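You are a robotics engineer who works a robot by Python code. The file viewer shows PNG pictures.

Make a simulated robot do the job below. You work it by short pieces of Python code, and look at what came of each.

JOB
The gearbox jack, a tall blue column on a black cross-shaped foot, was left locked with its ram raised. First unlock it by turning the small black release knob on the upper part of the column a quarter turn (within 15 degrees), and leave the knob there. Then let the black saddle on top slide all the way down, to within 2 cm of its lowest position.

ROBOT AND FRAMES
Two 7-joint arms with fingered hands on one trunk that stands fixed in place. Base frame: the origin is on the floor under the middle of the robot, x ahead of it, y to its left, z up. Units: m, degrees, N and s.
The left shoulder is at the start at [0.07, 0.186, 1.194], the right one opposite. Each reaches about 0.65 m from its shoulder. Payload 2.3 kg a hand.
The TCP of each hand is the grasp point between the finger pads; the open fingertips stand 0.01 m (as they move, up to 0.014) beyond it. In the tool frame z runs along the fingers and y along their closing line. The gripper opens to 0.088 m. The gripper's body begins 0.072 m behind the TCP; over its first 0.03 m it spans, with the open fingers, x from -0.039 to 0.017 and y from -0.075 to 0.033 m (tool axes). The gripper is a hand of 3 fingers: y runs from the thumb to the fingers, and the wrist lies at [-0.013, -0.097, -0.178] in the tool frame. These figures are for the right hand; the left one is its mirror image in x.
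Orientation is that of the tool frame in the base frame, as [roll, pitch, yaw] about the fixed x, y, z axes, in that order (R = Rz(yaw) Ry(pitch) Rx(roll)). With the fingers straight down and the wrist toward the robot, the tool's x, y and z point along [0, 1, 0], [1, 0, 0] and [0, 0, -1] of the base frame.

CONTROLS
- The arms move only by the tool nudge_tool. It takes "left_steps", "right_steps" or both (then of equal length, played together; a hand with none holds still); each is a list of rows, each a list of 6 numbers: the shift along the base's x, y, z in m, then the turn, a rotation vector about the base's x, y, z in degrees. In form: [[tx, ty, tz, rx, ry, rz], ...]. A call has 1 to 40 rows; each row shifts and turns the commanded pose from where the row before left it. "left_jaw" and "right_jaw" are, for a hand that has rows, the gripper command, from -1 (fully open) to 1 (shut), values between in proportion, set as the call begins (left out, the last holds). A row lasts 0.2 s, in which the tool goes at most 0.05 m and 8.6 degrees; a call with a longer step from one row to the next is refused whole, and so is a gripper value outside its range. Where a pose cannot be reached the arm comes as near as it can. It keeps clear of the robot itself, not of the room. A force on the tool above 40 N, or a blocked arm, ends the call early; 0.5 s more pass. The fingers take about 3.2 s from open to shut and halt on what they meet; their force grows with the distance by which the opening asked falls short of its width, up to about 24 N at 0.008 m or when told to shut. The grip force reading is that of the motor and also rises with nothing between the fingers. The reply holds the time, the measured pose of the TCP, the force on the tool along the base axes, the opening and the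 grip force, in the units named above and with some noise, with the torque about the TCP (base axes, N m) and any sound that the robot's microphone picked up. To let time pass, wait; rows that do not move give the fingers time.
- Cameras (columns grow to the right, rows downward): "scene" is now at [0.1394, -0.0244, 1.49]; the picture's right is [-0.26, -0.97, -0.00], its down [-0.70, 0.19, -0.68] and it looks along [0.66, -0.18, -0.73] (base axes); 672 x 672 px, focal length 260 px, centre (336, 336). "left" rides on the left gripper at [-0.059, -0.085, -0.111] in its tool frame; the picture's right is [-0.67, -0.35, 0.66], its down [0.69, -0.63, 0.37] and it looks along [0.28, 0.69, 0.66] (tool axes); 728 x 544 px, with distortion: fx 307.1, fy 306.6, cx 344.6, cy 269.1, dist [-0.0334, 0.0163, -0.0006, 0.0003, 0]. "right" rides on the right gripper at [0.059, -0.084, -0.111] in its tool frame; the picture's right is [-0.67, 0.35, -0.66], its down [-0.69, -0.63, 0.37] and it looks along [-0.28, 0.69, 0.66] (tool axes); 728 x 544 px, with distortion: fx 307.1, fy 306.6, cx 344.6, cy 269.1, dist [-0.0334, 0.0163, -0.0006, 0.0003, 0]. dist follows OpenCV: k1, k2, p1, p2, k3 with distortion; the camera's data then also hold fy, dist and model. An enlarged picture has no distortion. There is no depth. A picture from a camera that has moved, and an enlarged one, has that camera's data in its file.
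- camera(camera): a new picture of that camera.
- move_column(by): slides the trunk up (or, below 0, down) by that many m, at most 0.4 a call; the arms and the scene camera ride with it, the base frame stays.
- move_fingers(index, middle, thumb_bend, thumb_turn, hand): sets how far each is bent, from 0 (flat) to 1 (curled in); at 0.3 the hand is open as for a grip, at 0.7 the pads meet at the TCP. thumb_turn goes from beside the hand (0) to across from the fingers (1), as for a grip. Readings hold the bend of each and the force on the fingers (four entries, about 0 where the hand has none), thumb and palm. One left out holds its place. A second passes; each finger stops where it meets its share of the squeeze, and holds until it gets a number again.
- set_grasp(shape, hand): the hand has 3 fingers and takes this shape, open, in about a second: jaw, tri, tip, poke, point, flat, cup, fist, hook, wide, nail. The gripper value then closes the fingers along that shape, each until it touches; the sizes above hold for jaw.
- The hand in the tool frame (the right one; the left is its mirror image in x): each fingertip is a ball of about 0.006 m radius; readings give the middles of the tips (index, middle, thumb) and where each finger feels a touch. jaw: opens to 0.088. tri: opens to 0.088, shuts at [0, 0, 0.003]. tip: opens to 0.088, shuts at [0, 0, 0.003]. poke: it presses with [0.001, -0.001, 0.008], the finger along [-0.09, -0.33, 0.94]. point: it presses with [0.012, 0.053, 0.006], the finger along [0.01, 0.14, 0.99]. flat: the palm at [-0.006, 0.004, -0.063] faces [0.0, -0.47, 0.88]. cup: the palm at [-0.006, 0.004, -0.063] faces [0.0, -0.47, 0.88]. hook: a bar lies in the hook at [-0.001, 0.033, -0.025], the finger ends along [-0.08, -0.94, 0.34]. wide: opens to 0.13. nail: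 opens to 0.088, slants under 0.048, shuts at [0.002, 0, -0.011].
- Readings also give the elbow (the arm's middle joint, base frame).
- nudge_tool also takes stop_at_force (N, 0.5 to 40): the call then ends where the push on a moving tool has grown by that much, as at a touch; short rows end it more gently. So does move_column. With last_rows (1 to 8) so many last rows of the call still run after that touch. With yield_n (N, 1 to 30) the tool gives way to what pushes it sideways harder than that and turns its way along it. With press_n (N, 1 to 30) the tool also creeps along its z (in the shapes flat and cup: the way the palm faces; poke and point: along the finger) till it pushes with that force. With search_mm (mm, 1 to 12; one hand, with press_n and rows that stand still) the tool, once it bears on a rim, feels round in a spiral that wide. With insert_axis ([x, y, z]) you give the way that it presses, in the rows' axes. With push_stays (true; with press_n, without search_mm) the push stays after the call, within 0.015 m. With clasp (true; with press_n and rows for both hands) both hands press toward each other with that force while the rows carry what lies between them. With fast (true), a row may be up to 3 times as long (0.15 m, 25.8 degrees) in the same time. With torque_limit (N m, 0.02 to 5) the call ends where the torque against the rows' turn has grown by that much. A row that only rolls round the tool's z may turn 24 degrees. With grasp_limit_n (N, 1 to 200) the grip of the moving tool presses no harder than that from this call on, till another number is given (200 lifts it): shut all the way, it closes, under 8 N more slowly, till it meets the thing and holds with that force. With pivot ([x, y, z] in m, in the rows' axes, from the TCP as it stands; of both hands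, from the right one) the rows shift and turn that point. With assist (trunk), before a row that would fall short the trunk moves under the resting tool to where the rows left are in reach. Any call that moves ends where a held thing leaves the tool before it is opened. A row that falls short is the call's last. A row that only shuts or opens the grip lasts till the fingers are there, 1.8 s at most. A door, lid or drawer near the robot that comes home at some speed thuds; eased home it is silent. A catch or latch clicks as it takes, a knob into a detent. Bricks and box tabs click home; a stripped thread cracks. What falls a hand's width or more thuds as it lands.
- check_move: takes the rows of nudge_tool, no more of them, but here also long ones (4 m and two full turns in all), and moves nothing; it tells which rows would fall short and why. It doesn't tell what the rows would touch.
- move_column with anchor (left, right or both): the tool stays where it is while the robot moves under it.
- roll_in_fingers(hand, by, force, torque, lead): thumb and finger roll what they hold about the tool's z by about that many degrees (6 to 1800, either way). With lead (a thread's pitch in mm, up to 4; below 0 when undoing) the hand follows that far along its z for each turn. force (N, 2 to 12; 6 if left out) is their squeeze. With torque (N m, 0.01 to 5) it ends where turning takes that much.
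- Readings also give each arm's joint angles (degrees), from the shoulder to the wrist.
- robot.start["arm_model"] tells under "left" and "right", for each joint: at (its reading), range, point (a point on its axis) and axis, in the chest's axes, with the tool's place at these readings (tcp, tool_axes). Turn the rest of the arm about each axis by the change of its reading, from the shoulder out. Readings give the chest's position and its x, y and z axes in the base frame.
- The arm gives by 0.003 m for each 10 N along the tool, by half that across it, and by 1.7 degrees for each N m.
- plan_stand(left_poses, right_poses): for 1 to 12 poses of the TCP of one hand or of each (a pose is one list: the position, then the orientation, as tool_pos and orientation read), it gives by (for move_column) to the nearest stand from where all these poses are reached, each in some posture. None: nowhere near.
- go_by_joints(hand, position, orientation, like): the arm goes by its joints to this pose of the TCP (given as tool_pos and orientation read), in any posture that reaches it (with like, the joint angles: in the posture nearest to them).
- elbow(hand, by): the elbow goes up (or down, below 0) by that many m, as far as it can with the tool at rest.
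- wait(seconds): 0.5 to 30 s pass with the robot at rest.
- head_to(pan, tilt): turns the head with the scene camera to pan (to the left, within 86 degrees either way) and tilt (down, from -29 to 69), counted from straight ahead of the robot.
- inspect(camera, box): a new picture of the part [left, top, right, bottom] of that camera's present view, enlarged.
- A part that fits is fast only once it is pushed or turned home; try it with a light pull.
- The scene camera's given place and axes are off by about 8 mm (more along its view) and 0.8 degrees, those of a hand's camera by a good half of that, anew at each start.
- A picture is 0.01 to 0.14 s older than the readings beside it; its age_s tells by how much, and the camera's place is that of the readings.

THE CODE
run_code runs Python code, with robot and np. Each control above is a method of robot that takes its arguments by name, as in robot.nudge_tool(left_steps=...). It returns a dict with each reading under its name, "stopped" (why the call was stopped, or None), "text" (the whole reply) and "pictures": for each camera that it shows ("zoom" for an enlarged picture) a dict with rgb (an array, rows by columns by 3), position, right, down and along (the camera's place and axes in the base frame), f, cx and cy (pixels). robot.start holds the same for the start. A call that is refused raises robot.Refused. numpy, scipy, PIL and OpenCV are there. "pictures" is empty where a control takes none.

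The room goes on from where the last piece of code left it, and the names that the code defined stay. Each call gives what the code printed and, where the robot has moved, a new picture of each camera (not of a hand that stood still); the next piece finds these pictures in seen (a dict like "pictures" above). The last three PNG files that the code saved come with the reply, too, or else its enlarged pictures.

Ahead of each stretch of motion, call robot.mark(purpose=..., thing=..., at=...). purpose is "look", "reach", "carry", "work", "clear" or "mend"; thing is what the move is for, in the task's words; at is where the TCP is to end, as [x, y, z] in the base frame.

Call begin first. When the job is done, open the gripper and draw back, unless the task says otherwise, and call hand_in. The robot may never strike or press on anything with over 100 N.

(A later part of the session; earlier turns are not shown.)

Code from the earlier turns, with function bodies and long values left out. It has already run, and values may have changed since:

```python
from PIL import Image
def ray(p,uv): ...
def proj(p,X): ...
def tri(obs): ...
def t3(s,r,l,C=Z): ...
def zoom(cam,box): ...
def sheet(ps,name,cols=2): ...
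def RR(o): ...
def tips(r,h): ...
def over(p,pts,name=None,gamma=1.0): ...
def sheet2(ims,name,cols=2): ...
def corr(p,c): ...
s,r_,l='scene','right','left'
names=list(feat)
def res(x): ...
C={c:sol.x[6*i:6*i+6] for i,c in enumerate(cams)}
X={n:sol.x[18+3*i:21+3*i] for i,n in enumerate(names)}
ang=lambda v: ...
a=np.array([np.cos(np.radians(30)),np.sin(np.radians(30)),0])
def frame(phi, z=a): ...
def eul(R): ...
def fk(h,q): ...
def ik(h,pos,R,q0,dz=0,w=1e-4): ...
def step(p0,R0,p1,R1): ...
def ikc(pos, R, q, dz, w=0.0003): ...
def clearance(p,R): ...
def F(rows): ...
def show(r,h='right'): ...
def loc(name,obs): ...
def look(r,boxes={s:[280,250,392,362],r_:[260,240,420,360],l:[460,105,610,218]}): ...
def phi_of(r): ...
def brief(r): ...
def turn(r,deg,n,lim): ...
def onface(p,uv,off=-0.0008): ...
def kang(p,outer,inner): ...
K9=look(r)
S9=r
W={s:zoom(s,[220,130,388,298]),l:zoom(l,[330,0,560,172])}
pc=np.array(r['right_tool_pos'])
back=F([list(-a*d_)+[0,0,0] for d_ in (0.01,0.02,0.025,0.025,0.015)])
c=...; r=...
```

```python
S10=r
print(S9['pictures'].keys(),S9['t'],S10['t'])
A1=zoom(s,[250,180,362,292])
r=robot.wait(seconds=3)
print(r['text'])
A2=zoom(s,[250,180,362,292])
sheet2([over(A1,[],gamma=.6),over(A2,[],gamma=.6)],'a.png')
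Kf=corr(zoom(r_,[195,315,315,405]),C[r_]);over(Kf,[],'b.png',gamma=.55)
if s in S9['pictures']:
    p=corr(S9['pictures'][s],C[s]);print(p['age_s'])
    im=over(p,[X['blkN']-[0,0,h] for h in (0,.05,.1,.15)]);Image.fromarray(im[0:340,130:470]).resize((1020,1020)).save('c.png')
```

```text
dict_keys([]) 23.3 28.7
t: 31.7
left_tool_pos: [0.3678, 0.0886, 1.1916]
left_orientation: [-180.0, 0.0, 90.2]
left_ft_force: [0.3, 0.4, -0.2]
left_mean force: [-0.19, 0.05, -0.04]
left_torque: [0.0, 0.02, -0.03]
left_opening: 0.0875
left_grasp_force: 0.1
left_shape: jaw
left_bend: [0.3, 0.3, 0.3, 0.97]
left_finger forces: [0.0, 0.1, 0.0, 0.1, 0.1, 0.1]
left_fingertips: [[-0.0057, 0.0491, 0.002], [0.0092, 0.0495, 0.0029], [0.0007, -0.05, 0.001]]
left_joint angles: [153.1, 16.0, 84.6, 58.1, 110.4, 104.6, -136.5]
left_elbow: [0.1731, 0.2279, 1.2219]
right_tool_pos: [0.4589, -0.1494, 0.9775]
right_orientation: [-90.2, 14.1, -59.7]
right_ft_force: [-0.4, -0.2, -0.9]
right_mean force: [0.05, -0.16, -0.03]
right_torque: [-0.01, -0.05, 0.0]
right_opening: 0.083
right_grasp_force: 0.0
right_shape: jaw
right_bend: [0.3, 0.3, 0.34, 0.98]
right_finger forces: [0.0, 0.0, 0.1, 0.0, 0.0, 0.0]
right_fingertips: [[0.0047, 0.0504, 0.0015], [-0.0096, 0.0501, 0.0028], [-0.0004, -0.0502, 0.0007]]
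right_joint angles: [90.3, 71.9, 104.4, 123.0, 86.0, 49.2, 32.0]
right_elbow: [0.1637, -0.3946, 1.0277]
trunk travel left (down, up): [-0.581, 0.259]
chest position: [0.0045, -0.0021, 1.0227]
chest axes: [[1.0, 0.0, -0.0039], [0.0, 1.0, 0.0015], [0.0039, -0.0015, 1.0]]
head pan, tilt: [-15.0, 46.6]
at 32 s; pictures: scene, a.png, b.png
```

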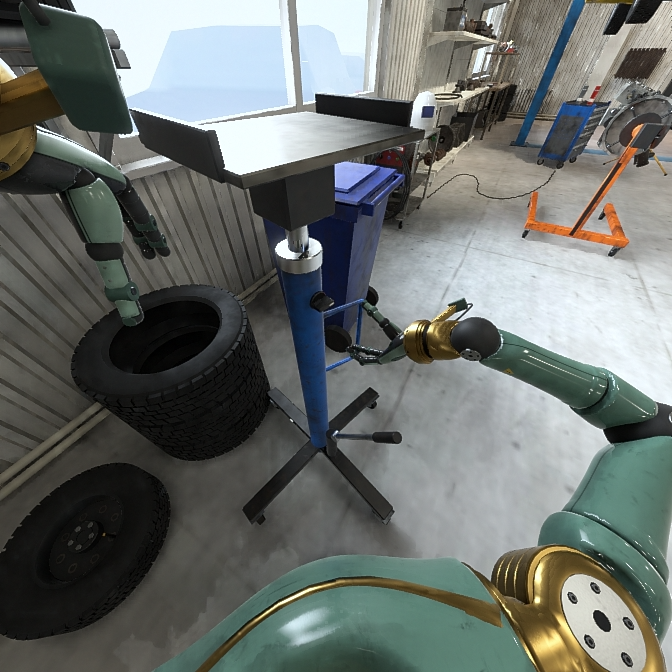

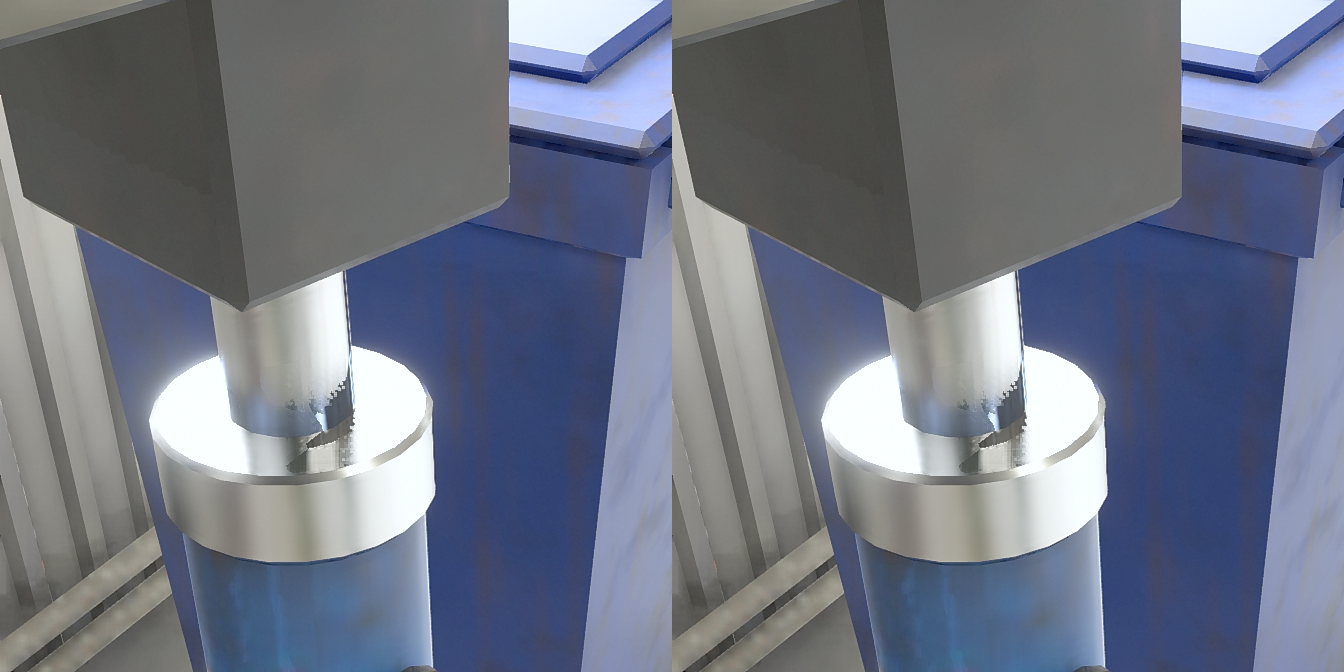

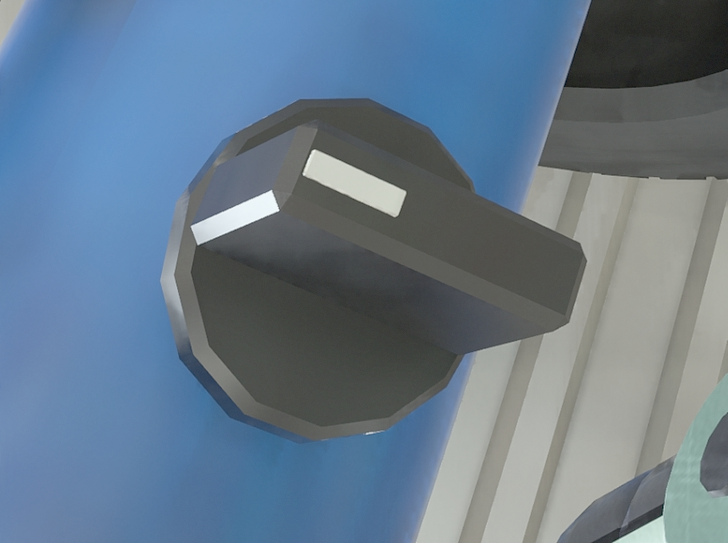

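```python
print('knob',kang(Kf,(308,163),(403,204))[0],kang(Kf,(292,199),(567,317))[0])
p=corr(A2,C[s]);o,d=ray(p,(245,310));t=((X['blkN']-o)[:2]@d[:2])/(d[:2]@d[:2]);print('saddle drop',X['blkN'][2]-(o+t*d)[2])
Ff=corr(zoom(s,[230,370,410,550]),C[s]);over(Ff,[X[n] for n in names if n[0]=='f' and n[1] in 'RBLN']+[X['pedal']],'a.png')
```

```text
knob 89.016335177883 89.46853856318073
saddle drop 0.15043848006224603
at 32 s; pictures: a.png
```

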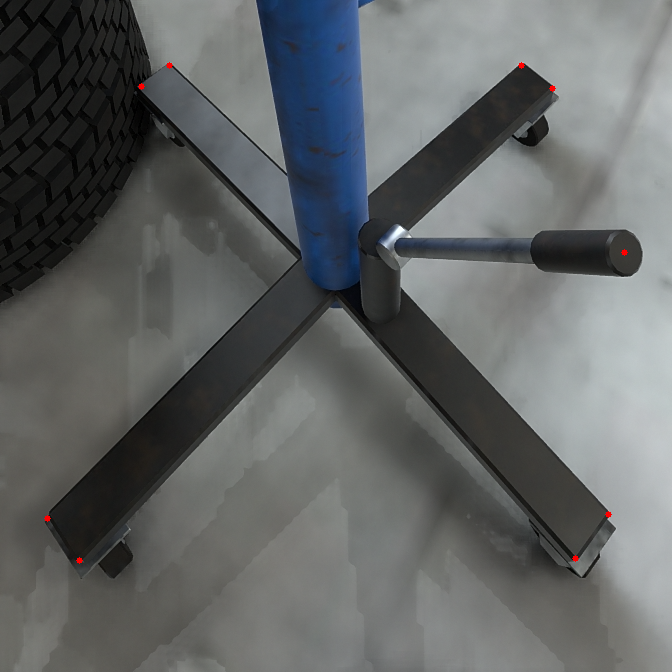

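Request:
hand_in()

```text
Handed in.
```

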